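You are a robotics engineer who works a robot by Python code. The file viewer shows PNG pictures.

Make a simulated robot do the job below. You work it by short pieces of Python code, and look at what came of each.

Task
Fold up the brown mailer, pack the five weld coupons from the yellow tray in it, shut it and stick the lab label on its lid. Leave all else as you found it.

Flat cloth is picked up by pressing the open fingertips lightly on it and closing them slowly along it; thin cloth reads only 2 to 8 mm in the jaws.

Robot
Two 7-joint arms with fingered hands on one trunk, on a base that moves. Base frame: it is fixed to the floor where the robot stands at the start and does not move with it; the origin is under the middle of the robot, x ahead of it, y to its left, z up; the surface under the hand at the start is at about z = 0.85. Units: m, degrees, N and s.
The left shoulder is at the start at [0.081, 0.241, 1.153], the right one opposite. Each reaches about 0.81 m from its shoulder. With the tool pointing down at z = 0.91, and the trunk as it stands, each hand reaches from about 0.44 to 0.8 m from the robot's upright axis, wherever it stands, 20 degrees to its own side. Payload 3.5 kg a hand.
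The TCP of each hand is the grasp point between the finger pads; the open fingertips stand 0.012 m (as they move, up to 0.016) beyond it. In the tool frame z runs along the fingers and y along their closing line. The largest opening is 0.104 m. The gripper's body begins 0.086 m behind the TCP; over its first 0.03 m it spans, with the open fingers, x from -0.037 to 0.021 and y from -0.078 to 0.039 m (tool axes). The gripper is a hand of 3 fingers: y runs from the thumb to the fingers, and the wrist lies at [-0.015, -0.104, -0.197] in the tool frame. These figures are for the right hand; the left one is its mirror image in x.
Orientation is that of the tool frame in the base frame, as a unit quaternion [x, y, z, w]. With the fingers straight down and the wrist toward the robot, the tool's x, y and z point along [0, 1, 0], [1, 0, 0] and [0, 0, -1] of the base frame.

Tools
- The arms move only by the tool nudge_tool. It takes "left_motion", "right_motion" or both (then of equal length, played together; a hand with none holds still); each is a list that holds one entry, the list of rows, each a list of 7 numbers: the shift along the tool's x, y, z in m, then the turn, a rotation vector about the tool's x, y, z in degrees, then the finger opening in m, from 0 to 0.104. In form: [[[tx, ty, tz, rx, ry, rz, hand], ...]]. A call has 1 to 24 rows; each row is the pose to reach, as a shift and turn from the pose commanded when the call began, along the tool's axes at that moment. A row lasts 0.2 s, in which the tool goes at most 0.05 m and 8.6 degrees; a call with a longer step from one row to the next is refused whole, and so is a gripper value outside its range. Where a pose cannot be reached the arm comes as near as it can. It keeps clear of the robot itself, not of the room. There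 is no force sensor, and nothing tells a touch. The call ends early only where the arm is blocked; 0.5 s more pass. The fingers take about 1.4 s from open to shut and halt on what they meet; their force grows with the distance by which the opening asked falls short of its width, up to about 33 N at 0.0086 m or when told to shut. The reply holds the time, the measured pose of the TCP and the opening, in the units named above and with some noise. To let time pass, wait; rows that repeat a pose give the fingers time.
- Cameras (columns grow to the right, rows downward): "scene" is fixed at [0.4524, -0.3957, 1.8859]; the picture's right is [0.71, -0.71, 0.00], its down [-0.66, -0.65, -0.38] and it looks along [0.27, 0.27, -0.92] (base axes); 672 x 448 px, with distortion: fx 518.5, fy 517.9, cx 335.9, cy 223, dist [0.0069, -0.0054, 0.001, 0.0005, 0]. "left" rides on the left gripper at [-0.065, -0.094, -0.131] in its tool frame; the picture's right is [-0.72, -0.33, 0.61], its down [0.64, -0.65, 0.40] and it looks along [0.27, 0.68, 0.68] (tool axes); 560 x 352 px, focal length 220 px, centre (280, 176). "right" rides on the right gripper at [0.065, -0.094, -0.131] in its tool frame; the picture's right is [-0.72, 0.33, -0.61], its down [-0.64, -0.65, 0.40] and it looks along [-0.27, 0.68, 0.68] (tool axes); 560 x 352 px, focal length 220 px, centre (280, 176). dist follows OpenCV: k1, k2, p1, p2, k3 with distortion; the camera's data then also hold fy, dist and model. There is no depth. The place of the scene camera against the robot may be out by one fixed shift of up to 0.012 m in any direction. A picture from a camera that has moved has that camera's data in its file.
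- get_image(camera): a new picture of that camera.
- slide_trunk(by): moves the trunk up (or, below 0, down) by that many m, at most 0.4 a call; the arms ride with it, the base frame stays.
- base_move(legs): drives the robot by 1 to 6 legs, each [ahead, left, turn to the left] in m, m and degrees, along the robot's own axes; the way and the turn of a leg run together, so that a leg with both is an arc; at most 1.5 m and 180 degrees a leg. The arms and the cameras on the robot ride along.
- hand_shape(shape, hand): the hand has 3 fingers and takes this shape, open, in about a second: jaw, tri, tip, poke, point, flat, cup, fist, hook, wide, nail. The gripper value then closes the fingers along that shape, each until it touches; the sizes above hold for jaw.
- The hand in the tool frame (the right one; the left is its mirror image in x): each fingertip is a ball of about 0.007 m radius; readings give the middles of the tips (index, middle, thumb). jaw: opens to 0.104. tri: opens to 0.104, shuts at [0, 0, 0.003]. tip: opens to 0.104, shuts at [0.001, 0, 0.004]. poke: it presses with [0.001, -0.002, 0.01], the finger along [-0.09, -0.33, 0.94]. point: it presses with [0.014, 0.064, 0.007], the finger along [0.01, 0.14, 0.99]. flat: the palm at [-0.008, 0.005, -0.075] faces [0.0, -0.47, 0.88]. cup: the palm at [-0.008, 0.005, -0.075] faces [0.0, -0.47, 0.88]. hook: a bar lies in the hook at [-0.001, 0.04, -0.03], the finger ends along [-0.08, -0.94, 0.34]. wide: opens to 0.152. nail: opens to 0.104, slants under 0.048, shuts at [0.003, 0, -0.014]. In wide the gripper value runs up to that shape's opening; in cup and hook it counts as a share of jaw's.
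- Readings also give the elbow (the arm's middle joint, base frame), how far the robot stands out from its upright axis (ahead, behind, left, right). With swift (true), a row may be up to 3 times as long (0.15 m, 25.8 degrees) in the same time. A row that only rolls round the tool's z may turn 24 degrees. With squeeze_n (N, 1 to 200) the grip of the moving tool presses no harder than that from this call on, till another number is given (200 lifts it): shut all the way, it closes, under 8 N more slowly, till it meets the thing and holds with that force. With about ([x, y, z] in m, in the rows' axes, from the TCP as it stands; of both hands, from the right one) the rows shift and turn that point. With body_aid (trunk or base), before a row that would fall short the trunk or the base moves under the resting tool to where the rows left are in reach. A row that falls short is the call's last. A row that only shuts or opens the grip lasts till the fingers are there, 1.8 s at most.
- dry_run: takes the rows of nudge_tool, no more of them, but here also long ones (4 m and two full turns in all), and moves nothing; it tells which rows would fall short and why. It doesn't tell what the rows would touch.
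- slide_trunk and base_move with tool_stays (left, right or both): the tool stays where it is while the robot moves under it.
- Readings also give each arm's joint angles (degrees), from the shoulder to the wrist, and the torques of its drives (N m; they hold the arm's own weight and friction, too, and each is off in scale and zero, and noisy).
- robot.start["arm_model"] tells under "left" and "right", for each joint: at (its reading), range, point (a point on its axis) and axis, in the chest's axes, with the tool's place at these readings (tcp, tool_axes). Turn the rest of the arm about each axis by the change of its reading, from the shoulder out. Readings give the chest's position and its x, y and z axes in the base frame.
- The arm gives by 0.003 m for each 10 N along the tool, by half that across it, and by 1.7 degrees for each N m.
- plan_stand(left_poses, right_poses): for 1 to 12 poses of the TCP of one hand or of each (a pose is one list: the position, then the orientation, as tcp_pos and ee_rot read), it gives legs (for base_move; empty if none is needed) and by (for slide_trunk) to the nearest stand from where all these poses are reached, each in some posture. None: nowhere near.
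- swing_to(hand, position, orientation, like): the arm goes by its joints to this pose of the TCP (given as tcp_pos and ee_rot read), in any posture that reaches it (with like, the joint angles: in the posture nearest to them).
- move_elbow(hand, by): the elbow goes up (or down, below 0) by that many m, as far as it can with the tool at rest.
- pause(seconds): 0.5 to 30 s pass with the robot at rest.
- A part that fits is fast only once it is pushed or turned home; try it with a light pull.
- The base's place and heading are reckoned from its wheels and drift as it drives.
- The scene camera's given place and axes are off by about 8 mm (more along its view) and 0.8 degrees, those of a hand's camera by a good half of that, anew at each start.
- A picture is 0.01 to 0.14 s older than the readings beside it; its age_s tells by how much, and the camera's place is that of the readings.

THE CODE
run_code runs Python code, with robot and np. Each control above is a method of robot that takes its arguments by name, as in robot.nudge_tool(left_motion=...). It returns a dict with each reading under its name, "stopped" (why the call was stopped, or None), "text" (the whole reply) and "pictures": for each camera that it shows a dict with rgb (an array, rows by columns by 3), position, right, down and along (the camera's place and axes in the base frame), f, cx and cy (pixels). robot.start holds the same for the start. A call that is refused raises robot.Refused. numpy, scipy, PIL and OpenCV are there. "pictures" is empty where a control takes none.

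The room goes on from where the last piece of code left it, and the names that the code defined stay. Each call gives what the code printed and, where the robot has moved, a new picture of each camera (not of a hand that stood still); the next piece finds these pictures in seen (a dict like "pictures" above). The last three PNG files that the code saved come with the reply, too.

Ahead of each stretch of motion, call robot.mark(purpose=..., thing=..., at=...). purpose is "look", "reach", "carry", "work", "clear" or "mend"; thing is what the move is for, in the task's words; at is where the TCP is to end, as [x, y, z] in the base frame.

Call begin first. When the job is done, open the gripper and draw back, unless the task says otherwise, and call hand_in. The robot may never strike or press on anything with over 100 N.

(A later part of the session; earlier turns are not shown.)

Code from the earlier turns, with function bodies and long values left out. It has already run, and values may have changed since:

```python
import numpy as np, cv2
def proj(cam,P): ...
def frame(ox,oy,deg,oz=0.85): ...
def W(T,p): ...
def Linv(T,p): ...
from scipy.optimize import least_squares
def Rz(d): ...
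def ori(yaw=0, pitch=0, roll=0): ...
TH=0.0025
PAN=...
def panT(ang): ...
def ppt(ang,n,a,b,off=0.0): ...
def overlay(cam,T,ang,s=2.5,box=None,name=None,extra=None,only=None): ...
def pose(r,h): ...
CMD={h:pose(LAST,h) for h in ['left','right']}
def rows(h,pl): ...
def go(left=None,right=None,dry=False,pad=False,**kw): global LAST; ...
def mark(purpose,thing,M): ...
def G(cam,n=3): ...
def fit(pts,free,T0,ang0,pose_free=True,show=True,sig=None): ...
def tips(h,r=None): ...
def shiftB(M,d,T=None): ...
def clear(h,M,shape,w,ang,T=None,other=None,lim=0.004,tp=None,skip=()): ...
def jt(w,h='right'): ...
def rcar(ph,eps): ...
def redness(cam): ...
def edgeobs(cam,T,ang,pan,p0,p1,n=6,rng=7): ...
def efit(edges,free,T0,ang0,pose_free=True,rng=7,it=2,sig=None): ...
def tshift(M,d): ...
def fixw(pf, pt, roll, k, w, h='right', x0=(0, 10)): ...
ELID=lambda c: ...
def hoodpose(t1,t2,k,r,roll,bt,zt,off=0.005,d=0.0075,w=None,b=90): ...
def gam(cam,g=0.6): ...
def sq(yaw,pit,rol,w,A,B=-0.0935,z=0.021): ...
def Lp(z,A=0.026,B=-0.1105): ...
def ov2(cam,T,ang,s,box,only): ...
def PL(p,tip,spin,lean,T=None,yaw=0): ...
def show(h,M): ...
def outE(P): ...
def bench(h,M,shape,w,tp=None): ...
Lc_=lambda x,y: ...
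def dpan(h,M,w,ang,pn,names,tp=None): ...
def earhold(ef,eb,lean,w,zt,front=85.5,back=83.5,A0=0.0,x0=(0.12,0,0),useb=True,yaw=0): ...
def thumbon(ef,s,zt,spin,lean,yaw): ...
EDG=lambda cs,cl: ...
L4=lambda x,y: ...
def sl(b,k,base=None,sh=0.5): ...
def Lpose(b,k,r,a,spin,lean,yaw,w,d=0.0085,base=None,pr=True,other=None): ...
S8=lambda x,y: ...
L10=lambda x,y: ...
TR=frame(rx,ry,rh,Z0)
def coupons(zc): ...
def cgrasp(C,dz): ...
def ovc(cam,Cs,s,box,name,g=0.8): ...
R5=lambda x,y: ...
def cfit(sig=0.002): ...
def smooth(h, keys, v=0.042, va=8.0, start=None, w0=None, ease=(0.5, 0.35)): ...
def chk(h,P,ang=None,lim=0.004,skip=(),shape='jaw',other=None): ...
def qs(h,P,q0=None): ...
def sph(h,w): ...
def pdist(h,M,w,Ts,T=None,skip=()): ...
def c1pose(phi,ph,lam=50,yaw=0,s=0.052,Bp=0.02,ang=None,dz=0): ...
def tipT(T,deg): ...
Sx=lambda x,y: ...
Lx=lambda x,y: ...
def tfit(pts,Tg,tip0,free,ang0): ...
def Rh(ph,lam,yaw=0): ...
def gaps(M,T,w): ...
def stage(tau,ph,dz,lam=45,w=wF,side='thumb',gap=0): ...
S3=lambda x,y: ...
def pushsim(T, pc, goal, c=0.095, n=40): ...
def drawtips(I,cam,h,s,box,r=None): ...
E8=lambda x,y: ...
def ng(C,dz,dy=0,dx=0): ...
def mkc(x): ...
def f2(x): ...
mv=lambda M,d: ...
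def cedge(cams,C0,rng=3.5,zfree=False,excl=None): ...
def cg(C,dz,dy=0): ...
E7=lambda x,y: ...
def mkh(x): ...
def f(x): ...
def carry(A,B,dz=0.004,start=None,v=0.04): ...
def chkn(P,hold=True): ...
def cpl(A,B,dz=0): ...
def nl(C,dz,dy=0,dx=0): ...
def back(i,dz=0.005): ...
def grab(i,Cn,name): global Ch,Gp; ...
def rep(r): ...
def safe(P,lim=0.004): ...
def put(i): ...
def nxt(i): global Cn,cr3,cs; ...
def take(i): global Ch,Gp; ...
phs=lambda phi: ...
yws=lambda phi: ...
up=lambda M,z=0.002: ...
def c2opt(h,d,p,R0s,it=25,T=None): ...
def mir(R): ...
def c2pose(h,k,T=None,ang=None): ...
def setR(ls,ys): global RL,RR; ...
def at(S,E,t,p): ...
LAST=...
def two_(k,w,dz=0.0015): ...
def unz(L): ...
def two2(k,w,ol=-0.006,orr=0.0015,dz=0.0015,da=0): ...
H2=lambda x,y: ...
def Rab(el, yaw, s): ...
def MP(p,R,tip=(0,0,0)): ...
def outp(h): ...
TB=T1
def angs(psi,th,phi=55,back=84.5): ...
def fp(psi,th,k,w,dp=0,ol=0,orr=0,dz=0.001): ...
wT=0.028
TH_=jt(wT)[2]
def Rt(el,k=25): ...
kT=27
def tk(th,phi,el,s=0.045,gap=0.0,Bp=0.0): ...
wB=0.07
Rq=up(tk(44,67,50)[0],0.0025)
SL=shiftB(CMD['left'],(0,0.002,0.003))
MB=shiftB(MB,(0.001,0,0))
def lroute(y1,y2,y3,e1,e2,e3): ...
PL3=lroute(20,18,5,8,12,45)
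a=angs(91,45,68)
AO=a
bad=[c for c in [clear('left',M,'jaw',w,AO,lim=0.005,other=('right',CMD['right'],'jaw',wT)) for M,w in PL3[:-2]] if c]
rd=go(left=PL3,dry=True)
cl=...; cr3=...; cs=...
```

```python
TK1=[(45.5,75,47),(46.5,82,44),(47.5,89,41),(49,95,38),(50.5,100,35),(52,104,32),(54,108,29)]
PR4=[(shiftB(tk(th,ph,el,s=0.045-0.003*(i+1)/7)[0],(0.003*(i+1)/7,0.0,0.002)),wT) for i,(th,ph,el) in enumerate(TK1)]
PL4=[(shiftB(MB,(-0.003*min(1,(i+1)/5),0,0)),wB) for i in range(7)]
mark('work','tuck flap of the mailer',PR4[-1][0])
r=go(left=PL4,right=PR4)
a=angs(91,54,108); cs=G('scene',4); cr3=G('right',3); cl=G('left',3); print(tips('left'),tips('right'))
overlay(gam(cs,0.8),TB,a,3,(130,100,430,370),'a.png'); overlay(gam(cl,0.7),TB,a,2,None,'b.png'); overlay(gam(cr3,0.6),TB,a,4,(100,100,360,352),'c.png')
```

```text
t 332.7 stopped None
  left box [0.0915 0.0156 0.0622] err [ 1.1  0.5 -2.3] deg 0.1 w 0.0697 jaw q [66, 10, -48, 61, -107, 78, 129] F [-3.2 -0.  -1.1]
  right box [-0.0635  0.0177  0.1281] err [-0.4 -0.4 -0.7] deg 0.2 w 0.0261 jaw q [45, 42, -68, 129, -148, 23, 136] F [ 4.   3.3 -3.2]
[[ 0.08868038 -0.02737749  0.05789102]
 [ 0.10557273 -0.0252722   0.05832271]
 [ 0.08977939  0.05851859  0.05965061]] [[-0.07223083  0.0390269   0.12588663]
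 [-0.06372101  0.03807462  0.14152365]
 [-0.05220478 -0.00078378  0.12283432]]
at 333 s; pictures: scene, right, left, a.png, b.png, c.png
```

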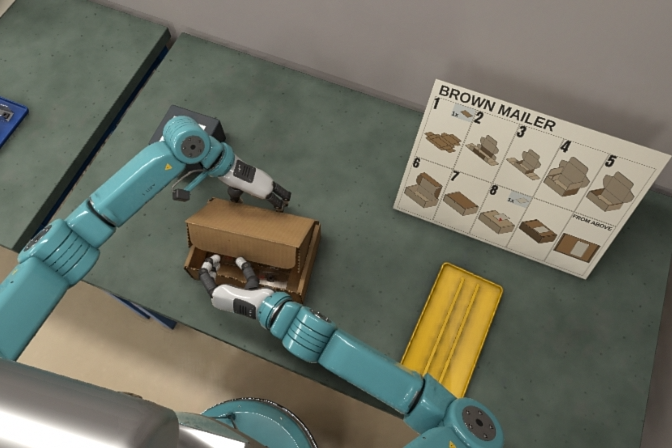

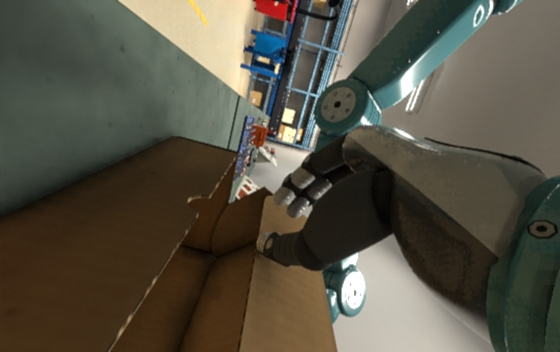

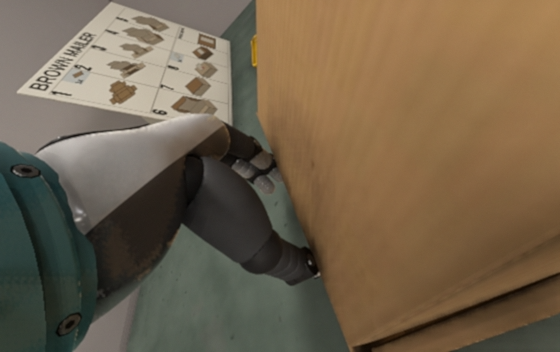

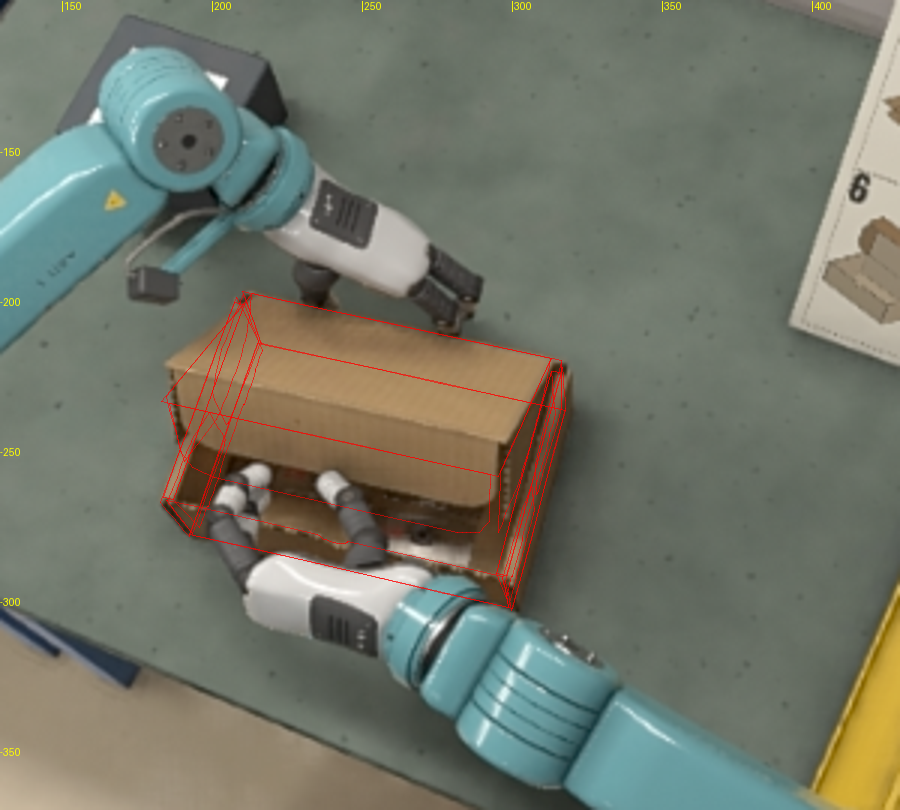

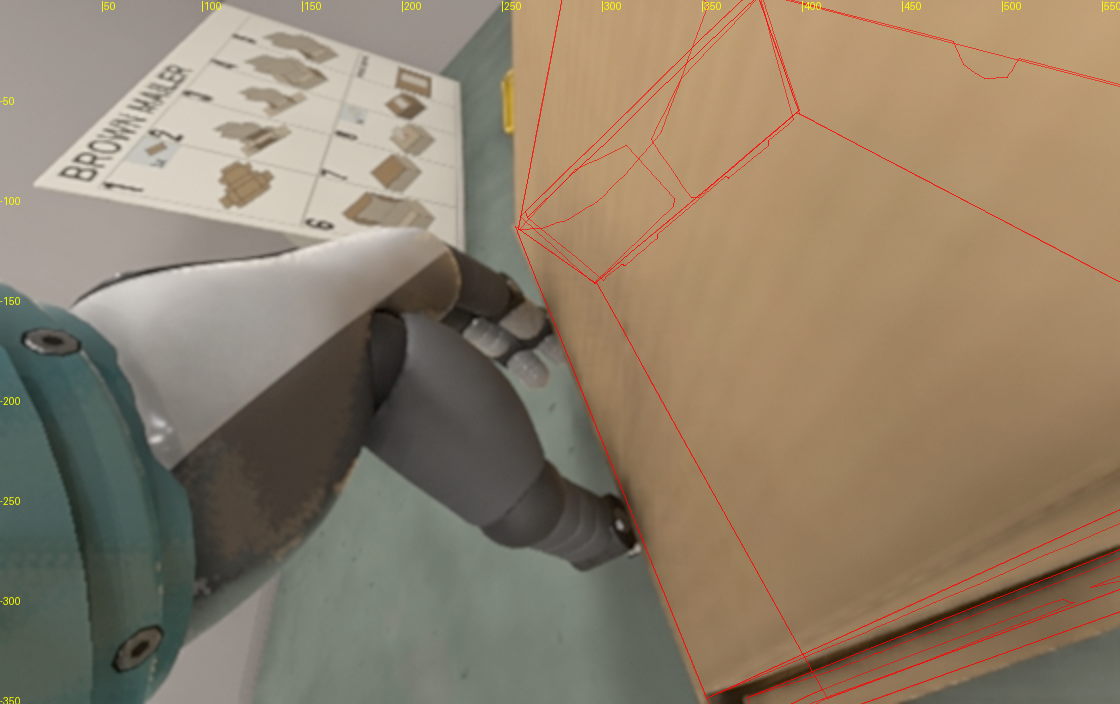

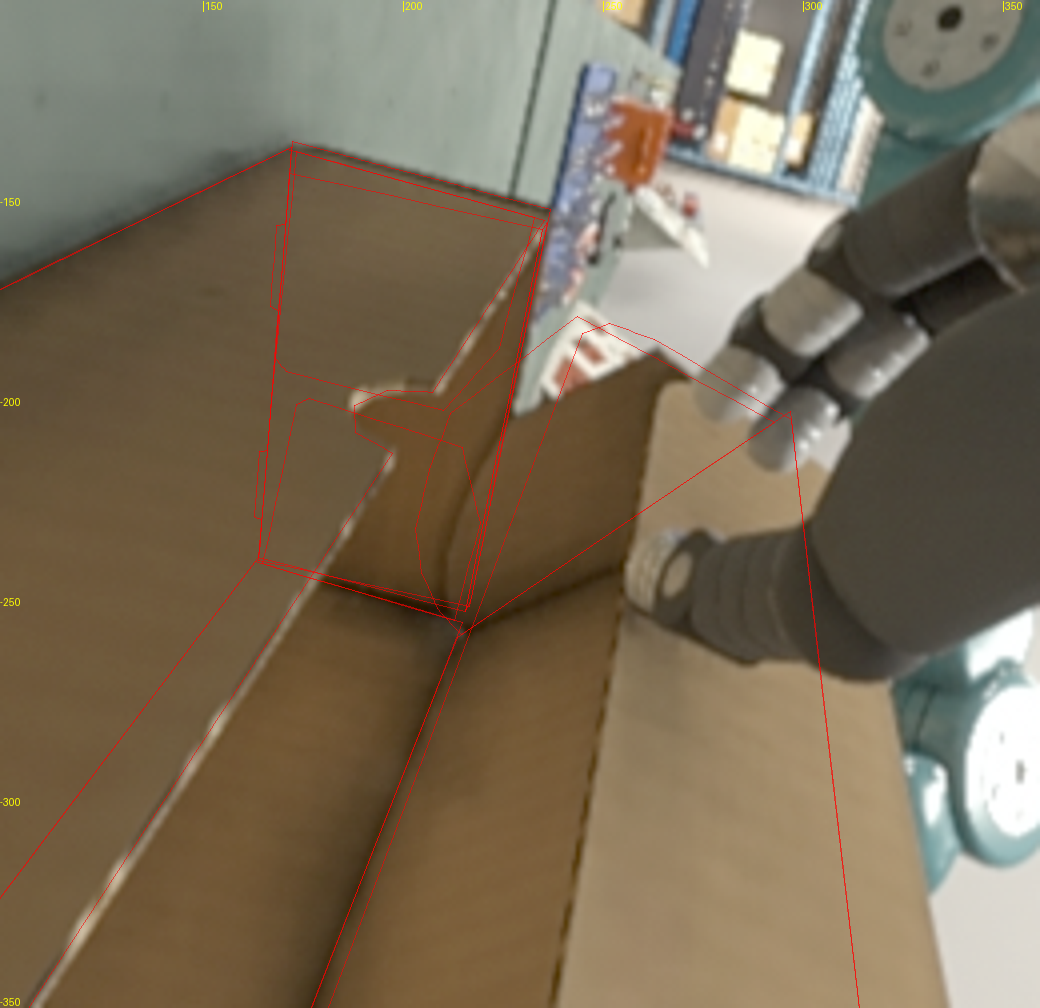

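```python
C4=lambda x,y:(100+(x+0.5)/4-0.5,100+(y+0.5)/4-0.5)
T1,a1=fit([(cs,'lid',0.291,0.105,S3(167,363)),(cs,'lid',0.291,-0.105,S3(507,444)),(cr3,'duL',0.262,0.169,C4(657,348))],['lid'],TB,angs(91,44,107),pose_free=False)
T1,a1=efit([(cr3,'tuck',(0.359,-0.06),(0.359,-0.015)),(cr3,'tuck',(0.359,0.02),(0.359,0.07)),(cs,'tuck',(0.359,-0.075),(0.359,-0.02))],['tuck'],TB,a1,pose_free=False,rng=5)
def sof(a): return Linv(TB@panT(a)['tuck'],W(pose(LAST,'right'),LAST['right_fingertips']))[2]-[0.291,0,TH/2]
print('theta',a1['lid']+a1['back']-90,'thumb s,B,off',sof(a1))
overlay(gam(cr3,0.6),TB,a1,3,(100,100,400,352),'c.png')
Rb2=Rz(4)@ori(-90,0)
def lp(th,d=0.052,gap=0.0):
    p=ppt(angs(91,th),'lid',0.147+d,0.0575,-(TH/2+0.0068+gap)); return MP(p+[0,0,0.0015],Rb2,jt(wB,'left')[2])
for th,ph,el in [(45,82,40),(50,99,34),(56,111,28),(62,113,22),(68,107,20)]:
    a=angs(91,th,ph); Mq=tk(th,ph,el,s=0.05)[0]
    print(th,np.round(Linv(TB,W(lp(th),jt(wB,'left')))[[0,2]],3).tolist(),clear('left',lp(th),'jaw',wB,a,lim=0.008),'|',clear('left',lp(th),'jaw',wB,a,lim=0.04,skip=list(PAN),other=('right',Mq,'jaw',wT)))
```

```text
shift [0. 0. 0.] {'lid': np.float64(49.1)} res [[-1.4, 0.1], [-1.1, -1.8], [-1.4, 0.7]]
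numpy/_core/fromnumeric.py:3860: RuntimeWarning: Mean of empty slice.
  return _methods._mean(a, axis=axis, dtype=dtype,
numpy/_core/_methods.py:144: RuntimeWarning: invalid value encountered in scalar divide
  ret = ret.dtype.type(ret / rcount)
n 0 shift [0. 0. 0.] {'tuck': np.float64(107.0)} rms nan
theta 43.592459476251605 thumb s,B,off [ 0.06488896 -0.00078378 -0.00235133]
45 [[0.05, -0.028, 0.116], [0.05, 0.058, 0.118]] index1|lid:-0 thumb1|lid:-0 | 
50 [[0.046, -0.028, 0.114], [0.046, 0.058, 0.115]] index1|lid:-0 thumb1|lid:-0 | 
56 [[0.042, -0.028, 0.11], [0.042, 0.058, 0.111]] index1|lid:-0 thumb1|lid:0 | 
62 [[0.039, -0.028, 0.105], [0.039, 0.058, 0.107]] index1|lid:-0 thumb1|lid:0 middle1|lid:8 | 
68 [[0.036, -0.028, 0.101], [0.036, 0.057, 0.102]] index1|lid:-0 thumb1|lid:0 middle1|lid:6 |
at 333 s; pictures: c.png
```

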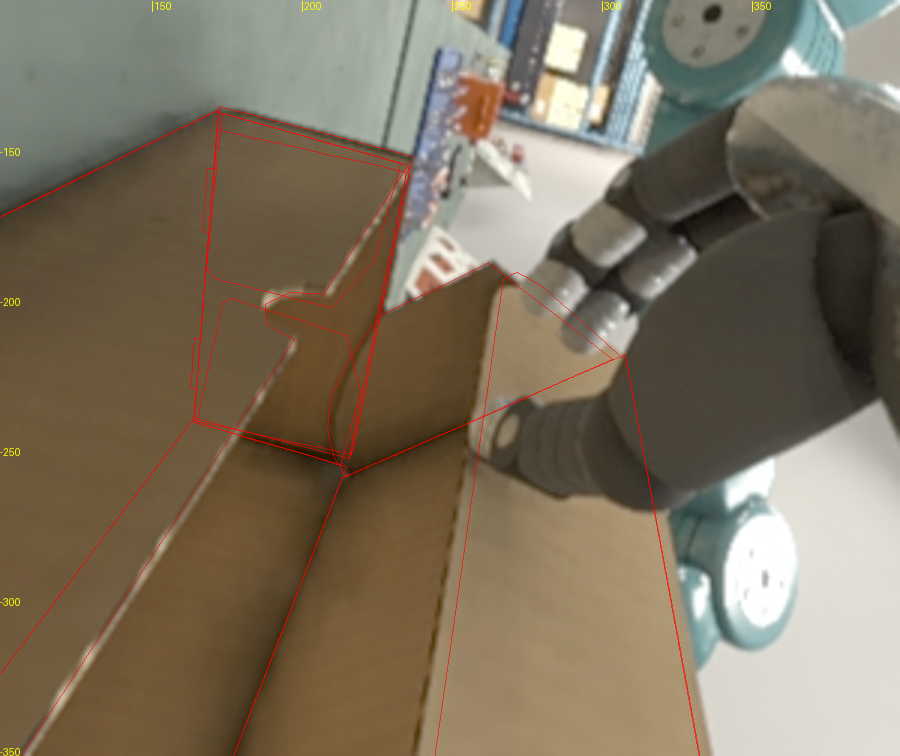

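```python
for ph in (109,111,113): print(ph,np.round(sof(angs(91,43.6,ph)),4))
PR5=[(shiftB(tk(43.6,ph,el,s=s)[0],(da,0,0.0015)),wT) for ph,el,s,da in [(107,35,0.062,0.001),(101,42,0.061,0.0007),(95,48,0.060,0.0004),(89,53,0.059,0.0),(83,57,0.058,0.0)]]
print([np.round(Linv(TB,W(M,TH_)),4).tolist() for M,w in PR5],np.round(Linv(TB,W(CMD['right'],TH_)),4))
rd=go(right=PR5,dry=True)
if 'every row is in reach' in rd['text']:
    mark('mend','tuck flap of the mailer',PR5[-1][0])
    r=go(right=PR5)
    a=angs(91,43.6,83); cs=G('scene',4); cr3=G('right',3); print(tips('right'),sof(a))
    overlay(gam(cs,0.8),TB,a,3,(130,100,430,370),'a.png'); overlay(gam(cr3,0.6),TB,a,3,(100,100,400,352),'c.png')
```

```text
109 [ 0.0647 -0.0008 -0.0046]
111 [ 0.0645 -0.0008 -0.0069]
113 [ 0.0643 -0.0008 -0.0091]
[[-0.0543, -0.0, 0.1294], [-0.0591, -0.0, 0.1343], [-0.0633, 0.0, 0.1397], [-0.0668, 0.0, 0.1453], [-0.0694, 0.0, 0.1512]] [-0.0527  0.      0.1229]
5 rows; every row is in reach
right fingertips at the last pose, as now bent (base frame): [[0.494, -0.036, 1.014], [0.506, -0.028, 1.023], [0.528, -0.061, 1.001]]
t 334.2 stopped None
  left box [0.0911 0.0154 0.0621] err [ 0.7  0.3 -2.4] deg 0.1 w 0.0502 jaw q [66, 10, -48, 60, -107, 78, 129] F [-1.9  0.3 -0.9]
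  right box [-0.0756  0.0184  0.1602] err [ 0.3  0.4 -1.1] deg 0.3 w 0.0265 jaw q [55, 40, -62, 128, -117, 39, 145] F [ 1.3  1.  -0.5]
[[-0.08426193  0.03983984  0.16228597]
 [-0.06939823  0.038852    0.17208059]
 [-0.06844046 -0.00063729  0.14881218]] [ 0.0577654  -0.00063729 -0.00630116]
at 334 s; pictures: scene, right, left, a.png, c.png
```

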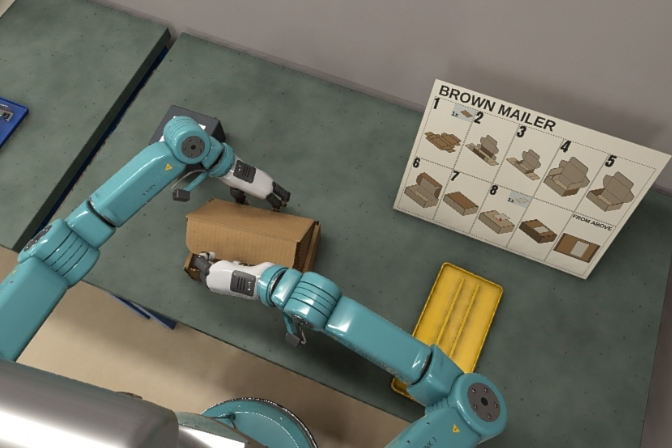

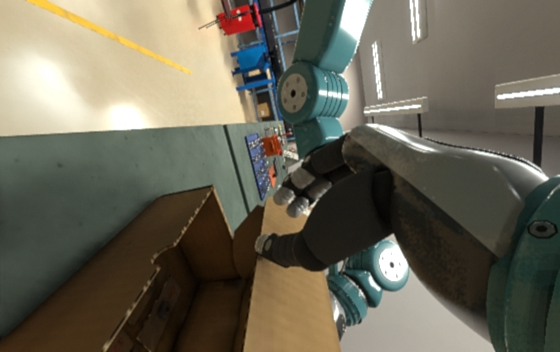

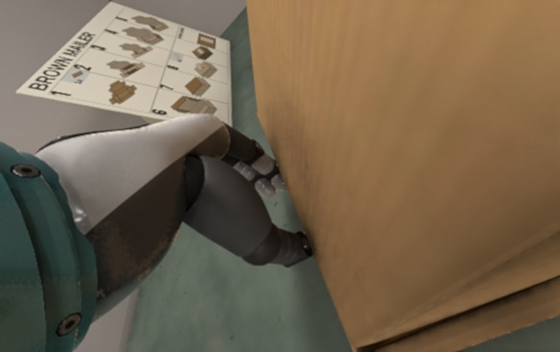

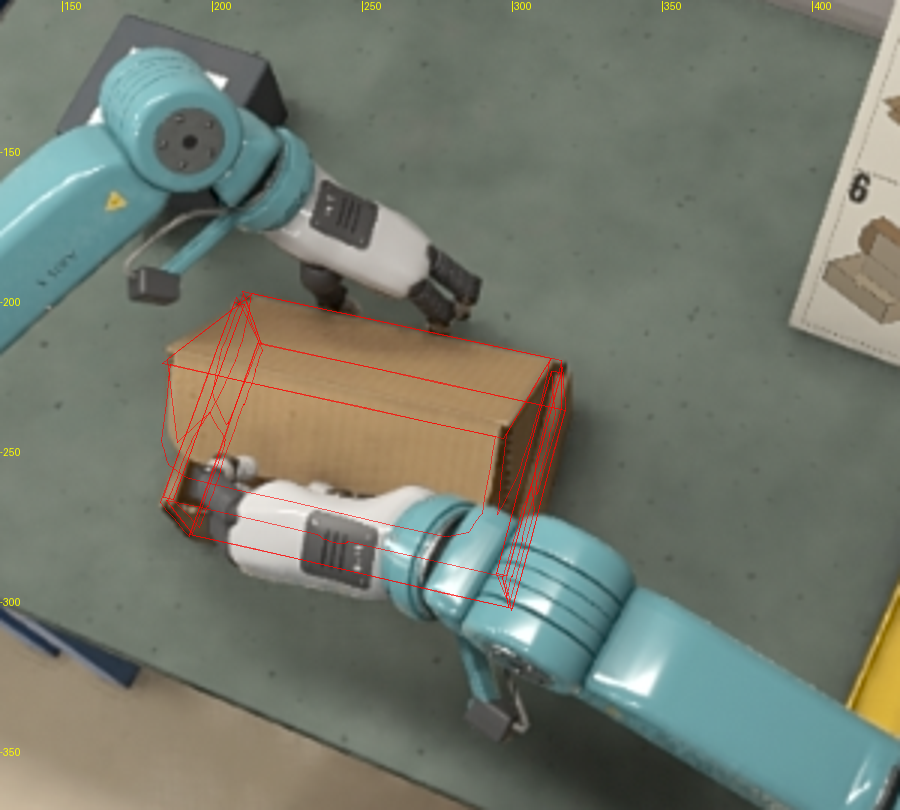

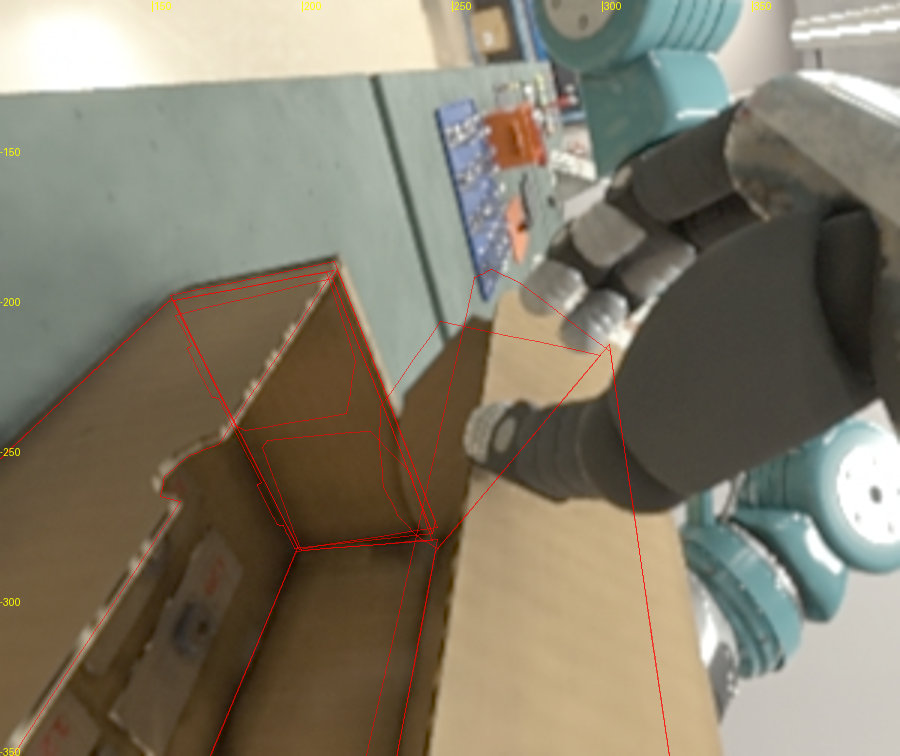

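```python
def meas(lidpts,edge,a0,cam):
    def mk(x): return angs(91,x[0],x[1],back=x[2])
    def f(x):
        a=mk(x); Ts=panT(a); o=[proj(c,W(TB@Ts[n],[A,B,TH/2]))-np.array(uv) for c,n,A,B,uv in lidpts]
        for uv in edge:
            p,q=proj(cam,W(TB@Ts['tuck'],[[0.359,-0.04,0],[0.359,0.07,0]])); d=(q-p)/np.linalg.norm(q-p); e=np.array(uv)-p; o.append([d[0]*e[1]-d[1]*e[0]])
        o.append([(x[2]-84.5)*1.0]); return np.concatenate(o)
    so=least_squares(f,a0); print(np.round(so.x,1),np.round(so.fun,1)); return mk(so.x)
C3=lambda x,y:(100+(x+0.5)/3-0.5,100+(y+0.5)/3-0.5)
a=meas([(cs,'lid',0.291,0.105,S3(167,347)),(cs,'lid',0.291,-0.105,S3(509,427)),(cr3,'duL',0.262,0.169,C3(473,317)),(cr3,'duL',0.21,0.169,C3(405,395))],[C3(488,370),C3(455,600),C3(433,740)],[40,90,84.5],cr3)
print(sof(a)); cl=G('left',3); print(tips('left'))
I=overlay(gam(cr3,0.6),TB,a,6,(210,160,350,300)); drawtips(I,cr3,'right',6,(210,160,350,300)).save('c.png')
```

```text
[37.9 93.7 86.8] [-1.3 -0.6 -0.9 -2.1 -0.6  0.7 -2.   1.3 -0.   0.3 -0.2  2.3]
[ 0.06917697 -0.00063729 -0.00945544]
[[ 0.08846264 -0.01735792  0.05821043]
 [ 0.10458541 -0.01991877  0.05791345]
 [ 0.08784878  0.0433492   0.05962773]]
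at 334 s; pictures: c.png
```

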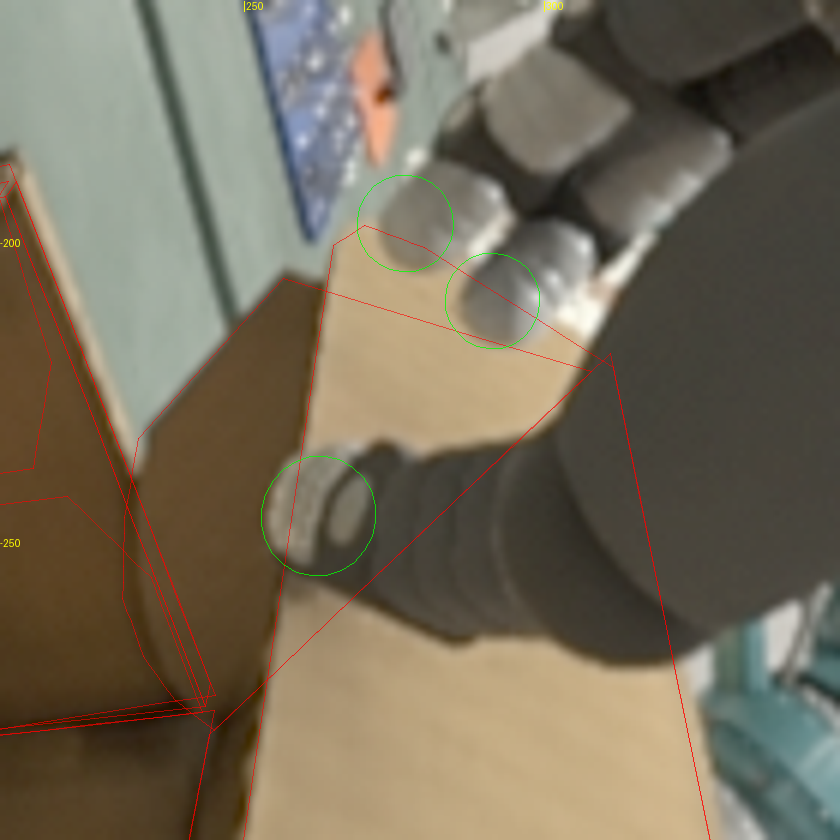

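```python
a_now=a
def tk2(th,phi,el,s,off=0.0088,back=86.5):
    a=angs(91,th,phi,back=back); p=ppt(a,'tuck',0.291+s,0.0,-off); return MP(p,Rt(el,kT),TH_),a
base=Linv(TB,W(CMD['right'],TH_))-Linv(TB,W(tk2(37.9,93.7,57,0.0692)[0],TH_)); print(base)
PR6=[(shiftB(tk2(th,ph,el,s)[0],base),wT) for th,ph,el,s in [(38.1,91.5,65,0.0685),(38.4,89,73,0.0678),(38.8,86.5,81,0.0671)]]
print([np.round(Linv(TB,W(M,TH_)),4).tolist() for M,w in PR6]); rd=go(right=PR6,dry=True)
a=angs(91,38.8,86.5,back=86.5)
wB=0.056
def lp(th,d=0.052,gap=0.0,back=86):
    p=ppt(angs(91,th,back=back),'lid',0.147+d,0.045,-(TH/2+0.0068+gap)); return MP(p+[0,0,0.0015],Rz(5)@ori(-90,0),jt(wB,'left')[2])
S=CMD['left']
PL5=smooth('left',[(shiftB(S,(0.005,0,0.006)),wB),(shiftB(lp(39,0.03,0.016),(0,0,0.004)),wB),(lp(39,0.052,0.012),wB),(lp(39,0.052,0.002),wB)],v=0.022,w0=wB,ease=(0.4,0.4))
chk('left',PL5,a,lim=0.012,other=('right',PR6[-1][0],'jaw',wT)); print(clear('right',PR6[-1][0],'jaw',wT,a,lim=0.012))
rd=go(left=PL5+[(lp(t),wB) for t in (45,52,59,66,73,80,87)],dry=True)
```

```text
[-0.00178268  0.          0.00279602]
[[-0.0706, 0.0, 0.1533], [-0.072, 0.0, 0.1556], [-0.0734, 0.0, 0.1575]]
3 rows; every row is in reach
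right fingertips at the last pose, as now bent (base frame): [[0.496, -0.035, 1.025], [0.51, -0.026, 1.028], [0.525, -0.063, 1.007]]
0 [0.093 0.015 0.073] 0.056 35 index1|back:2 index1|lid:2 thumb1|back:2 thumb1|lid:2 index2|lid:5 index2|back:5 thumb2|lid:8 thumb2|back:9
1 [0.091 0.013 0.087] 0.056 37 index1|lid:4 index1|back:4 thumb1|lid:5 thumb1|back:5
2 [0.086 0.011 0.105] 0.056 35 index1|lid:12
3 [0.078 0.01  0.122] 0.056 32 
4 [0.066 0.01  0.128] 0.056 29 thumb1|lid:11 index1|lid:11
5 [0.057 0.01  0.125] 0.056 27 thumb1|lid:2 index1|lid:2 index2|lid:10
thumb1|tuck:3
13 rows; every row is in reach
left fingertips at the last pose, as now bent (base frame): [[0.622, -0.027, 0.934], [0.638, -0.021, 0.934], [0.589, 0.023, 0.935]]
at 334 s; pictures: scene
```

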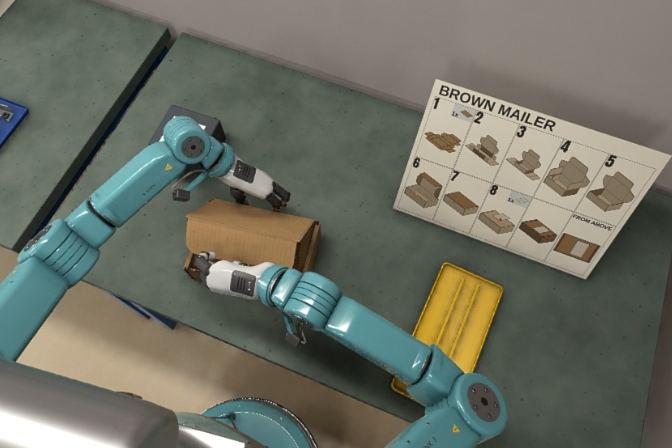

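```python
mark('mend','tuck flap of the mailer',PR6[-1][0])
r=go(right=PR6)
cs=G('scene',4); cr3=G('right',3); print(tips('right'),sof(a))
overlay(gam(cs,0.8),TB,a,3,(130,100,430,370),'a.png')
I=overlay(gam(cr3,0.6),TB,a,6,(210,160,370,330)); drawtips(I,cr3,'right',6,(210,160,370,330)).save('c.png')
```

```text
t 335.3 stopped None
  left box [0.0913 0.0153 0.0623] err [ 0.8  0.2 -2.2] deg 0.1 w 0.0669 jaw q [66, 10, -48, 61, -107, 78, 129] F [-0.9 -0.5 -0.3]
  right box [-0.0747  0.0174  0.168 ] err [ 0.6 -0.7 -1.4] deg 0.1 w 0.0261 jaw q [61, 36, -60, 118, -92, 46, 148] F [ 0.7  1.6 -2.3]
[[-0.08168815  0.03873619  0.173458  ]
 [-0.06413765  0.0377139   0.17642027]
 [-0.07149502 -0.0011566   0.15529746]] [ 0.06667754 -0.0011566  -0.00917624]
at 335 s; pictures: scene, right, left, a.png, c.png
```

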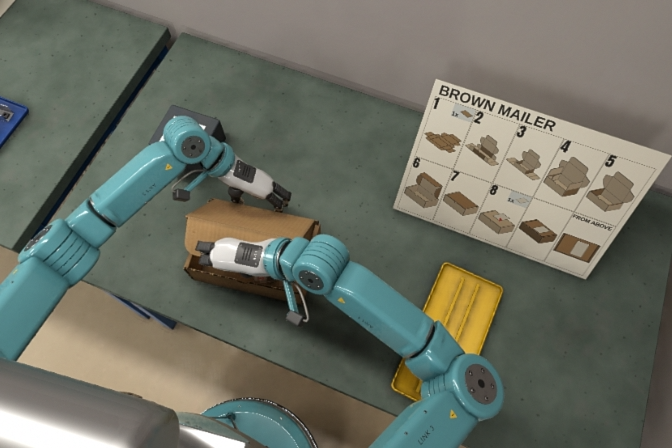

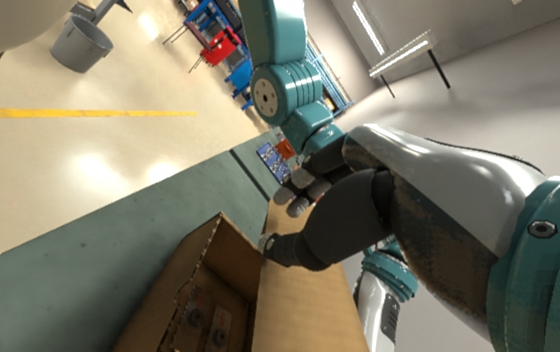

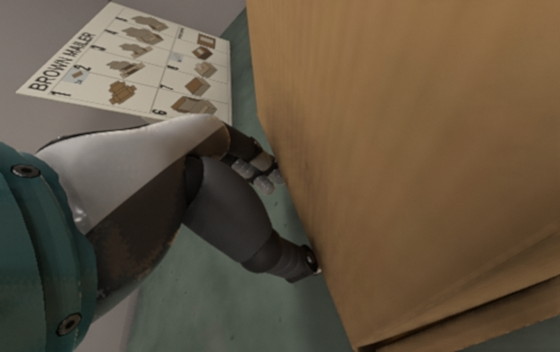

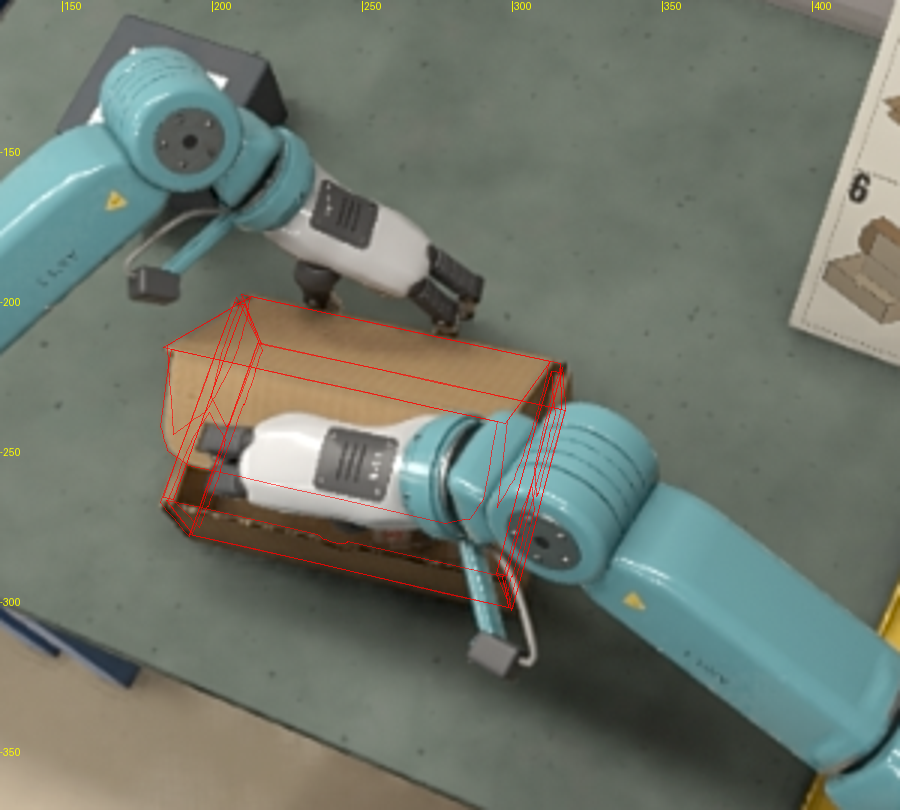

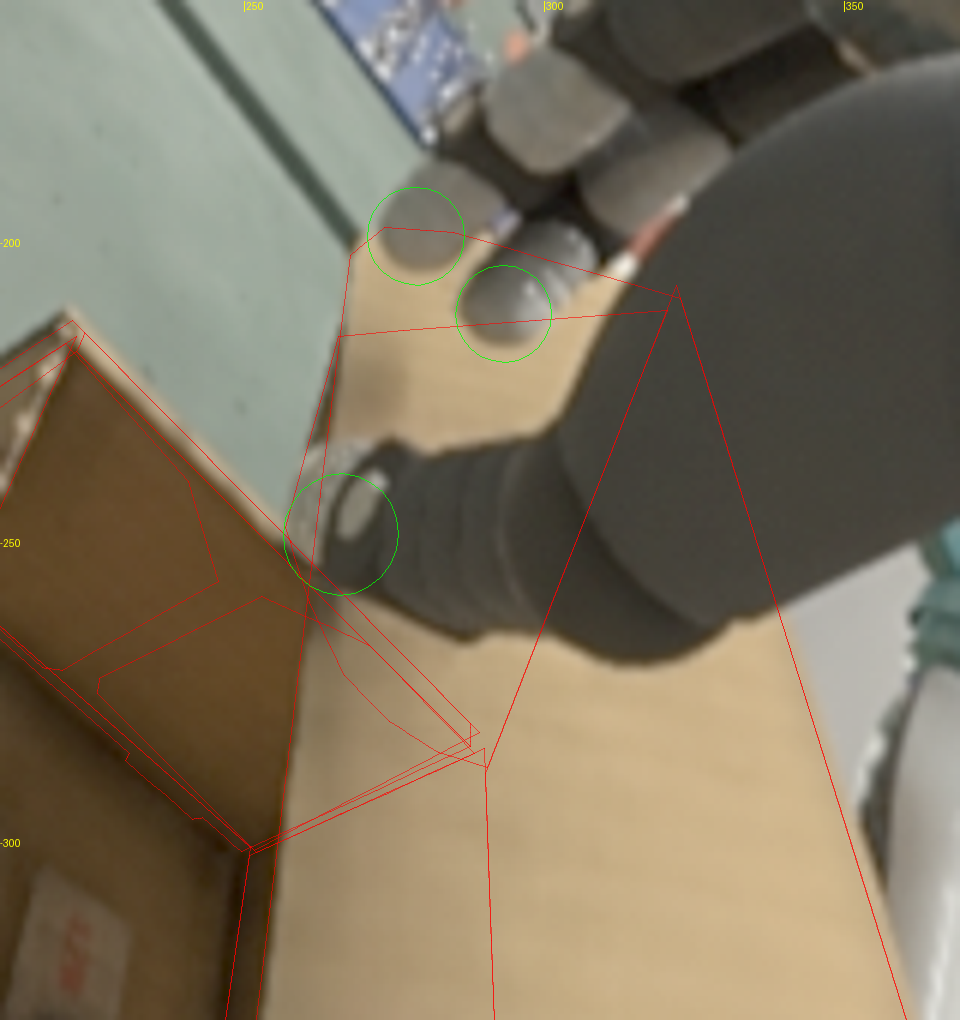

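```python
wB=0.07
def lp(th,d=0.052,gap=0.0,back=85):
    p=ppt(angs(91,th,back=back),'lid',0.147+d,0.05,-(TH/2+0.0068+gap)); return MP(p+[0,0,0.002],Rz(4)@ori(-90,0),jt(wB,'left')[2])
PL5=smooth('left',[(shiftB(S,(0.007,0,0.006)),wB),(shiftB(lp(39,0.03,0.017),(0,0,0.004)),wB),(lp(39,0.052,0.012),wB),(lp(39,0.052,0.002),wB)],v=0.022,w0=wB,ease=(0.4,0.4))+[(lp(t),wB) for t in (41.5,45,48)]
mark('mend','lid of the mailer',PL5[-1][0])
r=go(left=PL5)
a=angs(91,47,76,back=85); cs=G('scene',4); cr3=G('right',3); cl=G('left',3); print(tips('left'),sof(a))
overlay(gam(cs,0.8),TB,a,3,(130,100,430,370),'a.png')
overlay(gam(cr3,0.6),TB,a,3,(100,100,400,352),'c.png')
```

```text
t 337.6 stopped None
  left box [0.0504 0.0059 0.12  ] err [ 0.4 -1.7  0.7] deg 0.5 w 0.0693 jaw q [66, 14, -47, 79, -106, 83, 143] F [-3.5 -0.3 -4.5]
  right box [-0.0752  0.0177  0.1679] err [ 0.1 -0.3 -1.5] deg 0.4 w 0.0278 jaw q [61, 36, -60, 118, -92, 46, 148] F [ 1.7  1.8 -1.4]
[[ 0.04758489 -0.03648019  0.11663741]
 [ 0.06470481 -0.03479127  0.11726674]
 [ 0.04797306  0.04895332  0.11747048]] [ 0.05064202 -0.00068965 -0.01314365]
at 338 s; pictures: scene, left, a.png, c.png
```

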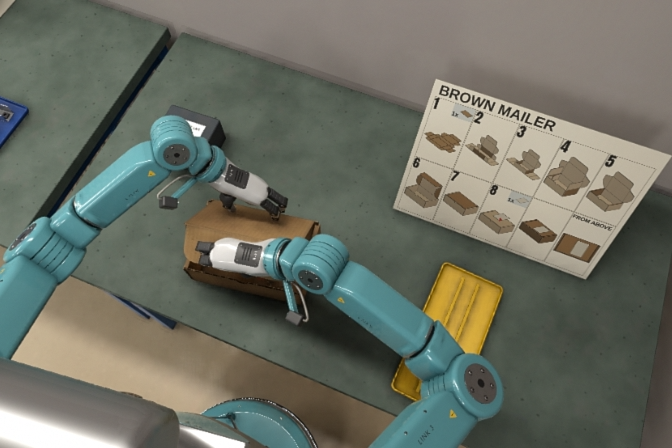

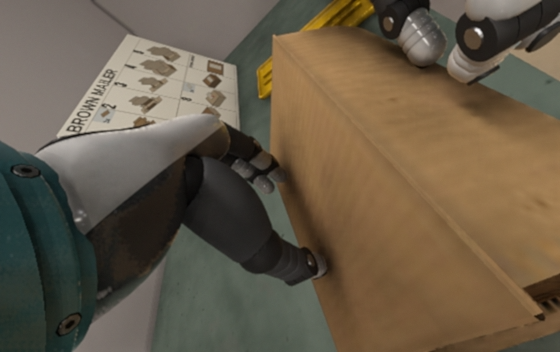

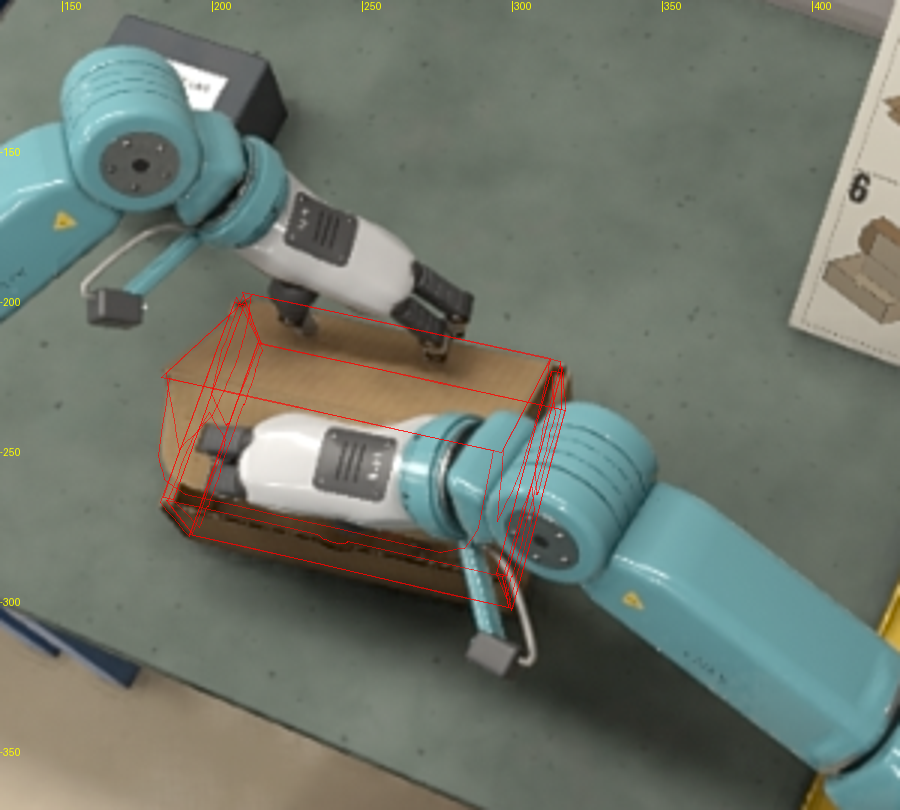

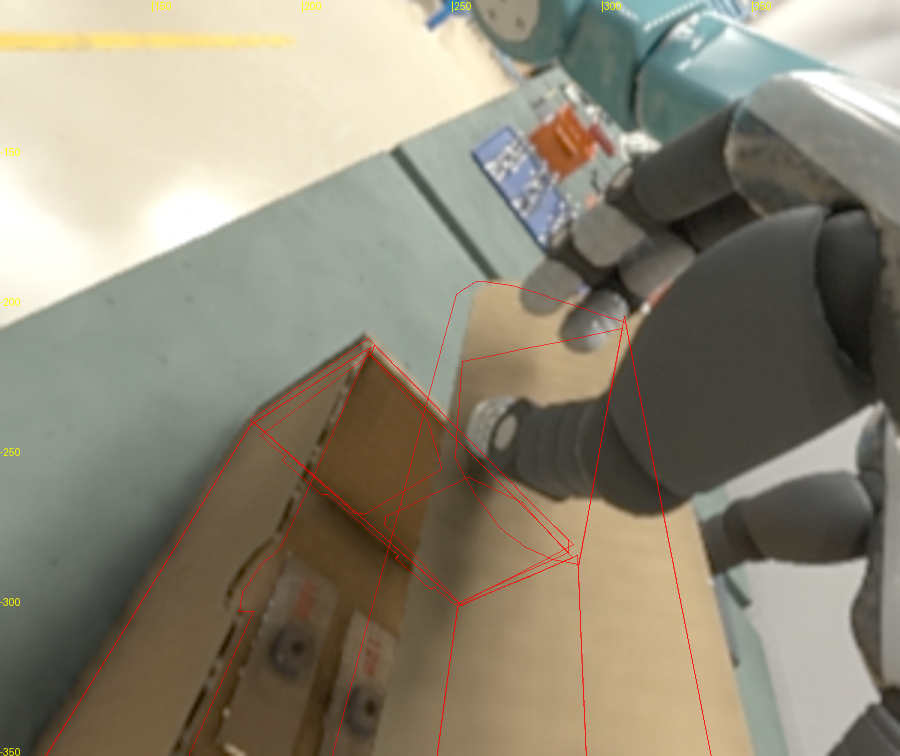

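```python
def meas2(pts,lines,a0,sig=(4,3,1.5),b0=85):
    def mk(x): return TB@frame(x[3]/1000,x[4]/1000,x[5],0),angs(91,x[0],x[1],back=x[2])
    def f(x):
        T,a=mk(x); Ts=panT(a); o=[proj(c,W(T@Ts[n],[A,B,TH/2]))-np.array(uv) for c,n,A,B,uv in pts]
        for c,n,P,Q,uv in lines:
            p,q=proj(c,W(T@Ts[n],[P,Q])); d=(q-p)/np.linalg.norm(q-p); e=np.array(uv)-p; o.append([d[0]*e[1]-d[1]*e[0]])
        o.append([(x[2]-b0)*0.3]); o.append(x[3:]/np.array(sig)); return np.concatenate(o)
    so=least_squares(f,np.r_[a0,0,0,0],loss='soft_l1'); print(np.round(so.x,1),np.round(so.fun,1)); return mk(so.x)
TE=('tuck',[0.359,-0.04,0],[0.359,0.07,0]); FE=('front',[-0.147,-0.05,TH/2],[-0.147,0.1,TH/2])
T1,a=meas2([(cs,'lid',0.291,0.105,S3(166,375)),(cl,'lid',0.291,0.105,(542,318)),(cl,'lid',0.291,-0.105,(274,37)),(cr3,'outL',-0.0755,0.188,C3(366,335)),(cs,'outL',-0.0755,0.188,S3(163,503))],
  [(cr3,)+TE+(C3(467,330),),(cr3,)+TE+(C3(420,535),),(cr3,)+TE+(C3(377,735),),(cr3,)+FE+(C3(305,470),),(cr3,)+FE+(C3(185,735),),(cs,)+FE+(S3(240,527),),(cs,)+FE+(S3(430,567),),(cl,'lid',[0.147,-0.1,0],[0.147,0.1,0],(272,160)),(cl,'lid',[0.147,-0.1,0],[0.147,0.1,0],(330,340))],[45,80,85])
TB0=TB; TB=T1; print(sof(a),Linv(TB@panT(a)['lid'],W(pose(LAST,'left'),LAST['left_fingertips']))-[0.147,0,TH/2])
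overlay(gam(cs,0.8),TB,a,3,(130,100,430,370),'a.png'); overlay(gam(cl,0.7),TB,a,2,None,'b.png'); overlay(gam(cr3,0.6),TB,a,3,(100,100,400,352),'c.png')
```

```text
[44.4 70.5 85.4 -3.  -0.9 -0. ] [-1.5 -0.8 -0.2  0.1  2.2 -0.2 -0.9  0.  -0.8  1.5  0.4 -0.3 -0.  -0.6  0.1 -1.8 -0.6 -4.5  1.8  0.1 -0.8 -0.3 -0. ]
[ 0.05492707  0.00013184 -0.00207042] [[ 0.05091077 -0.03560942 -0.00892684]
 [ 0.03938361 -0.0339136  -0.02159921]
 [ 0.05125855  0.04982424 -0.0097624 ]]
at 338 s; pictures: a.png, b.png, c.png
```

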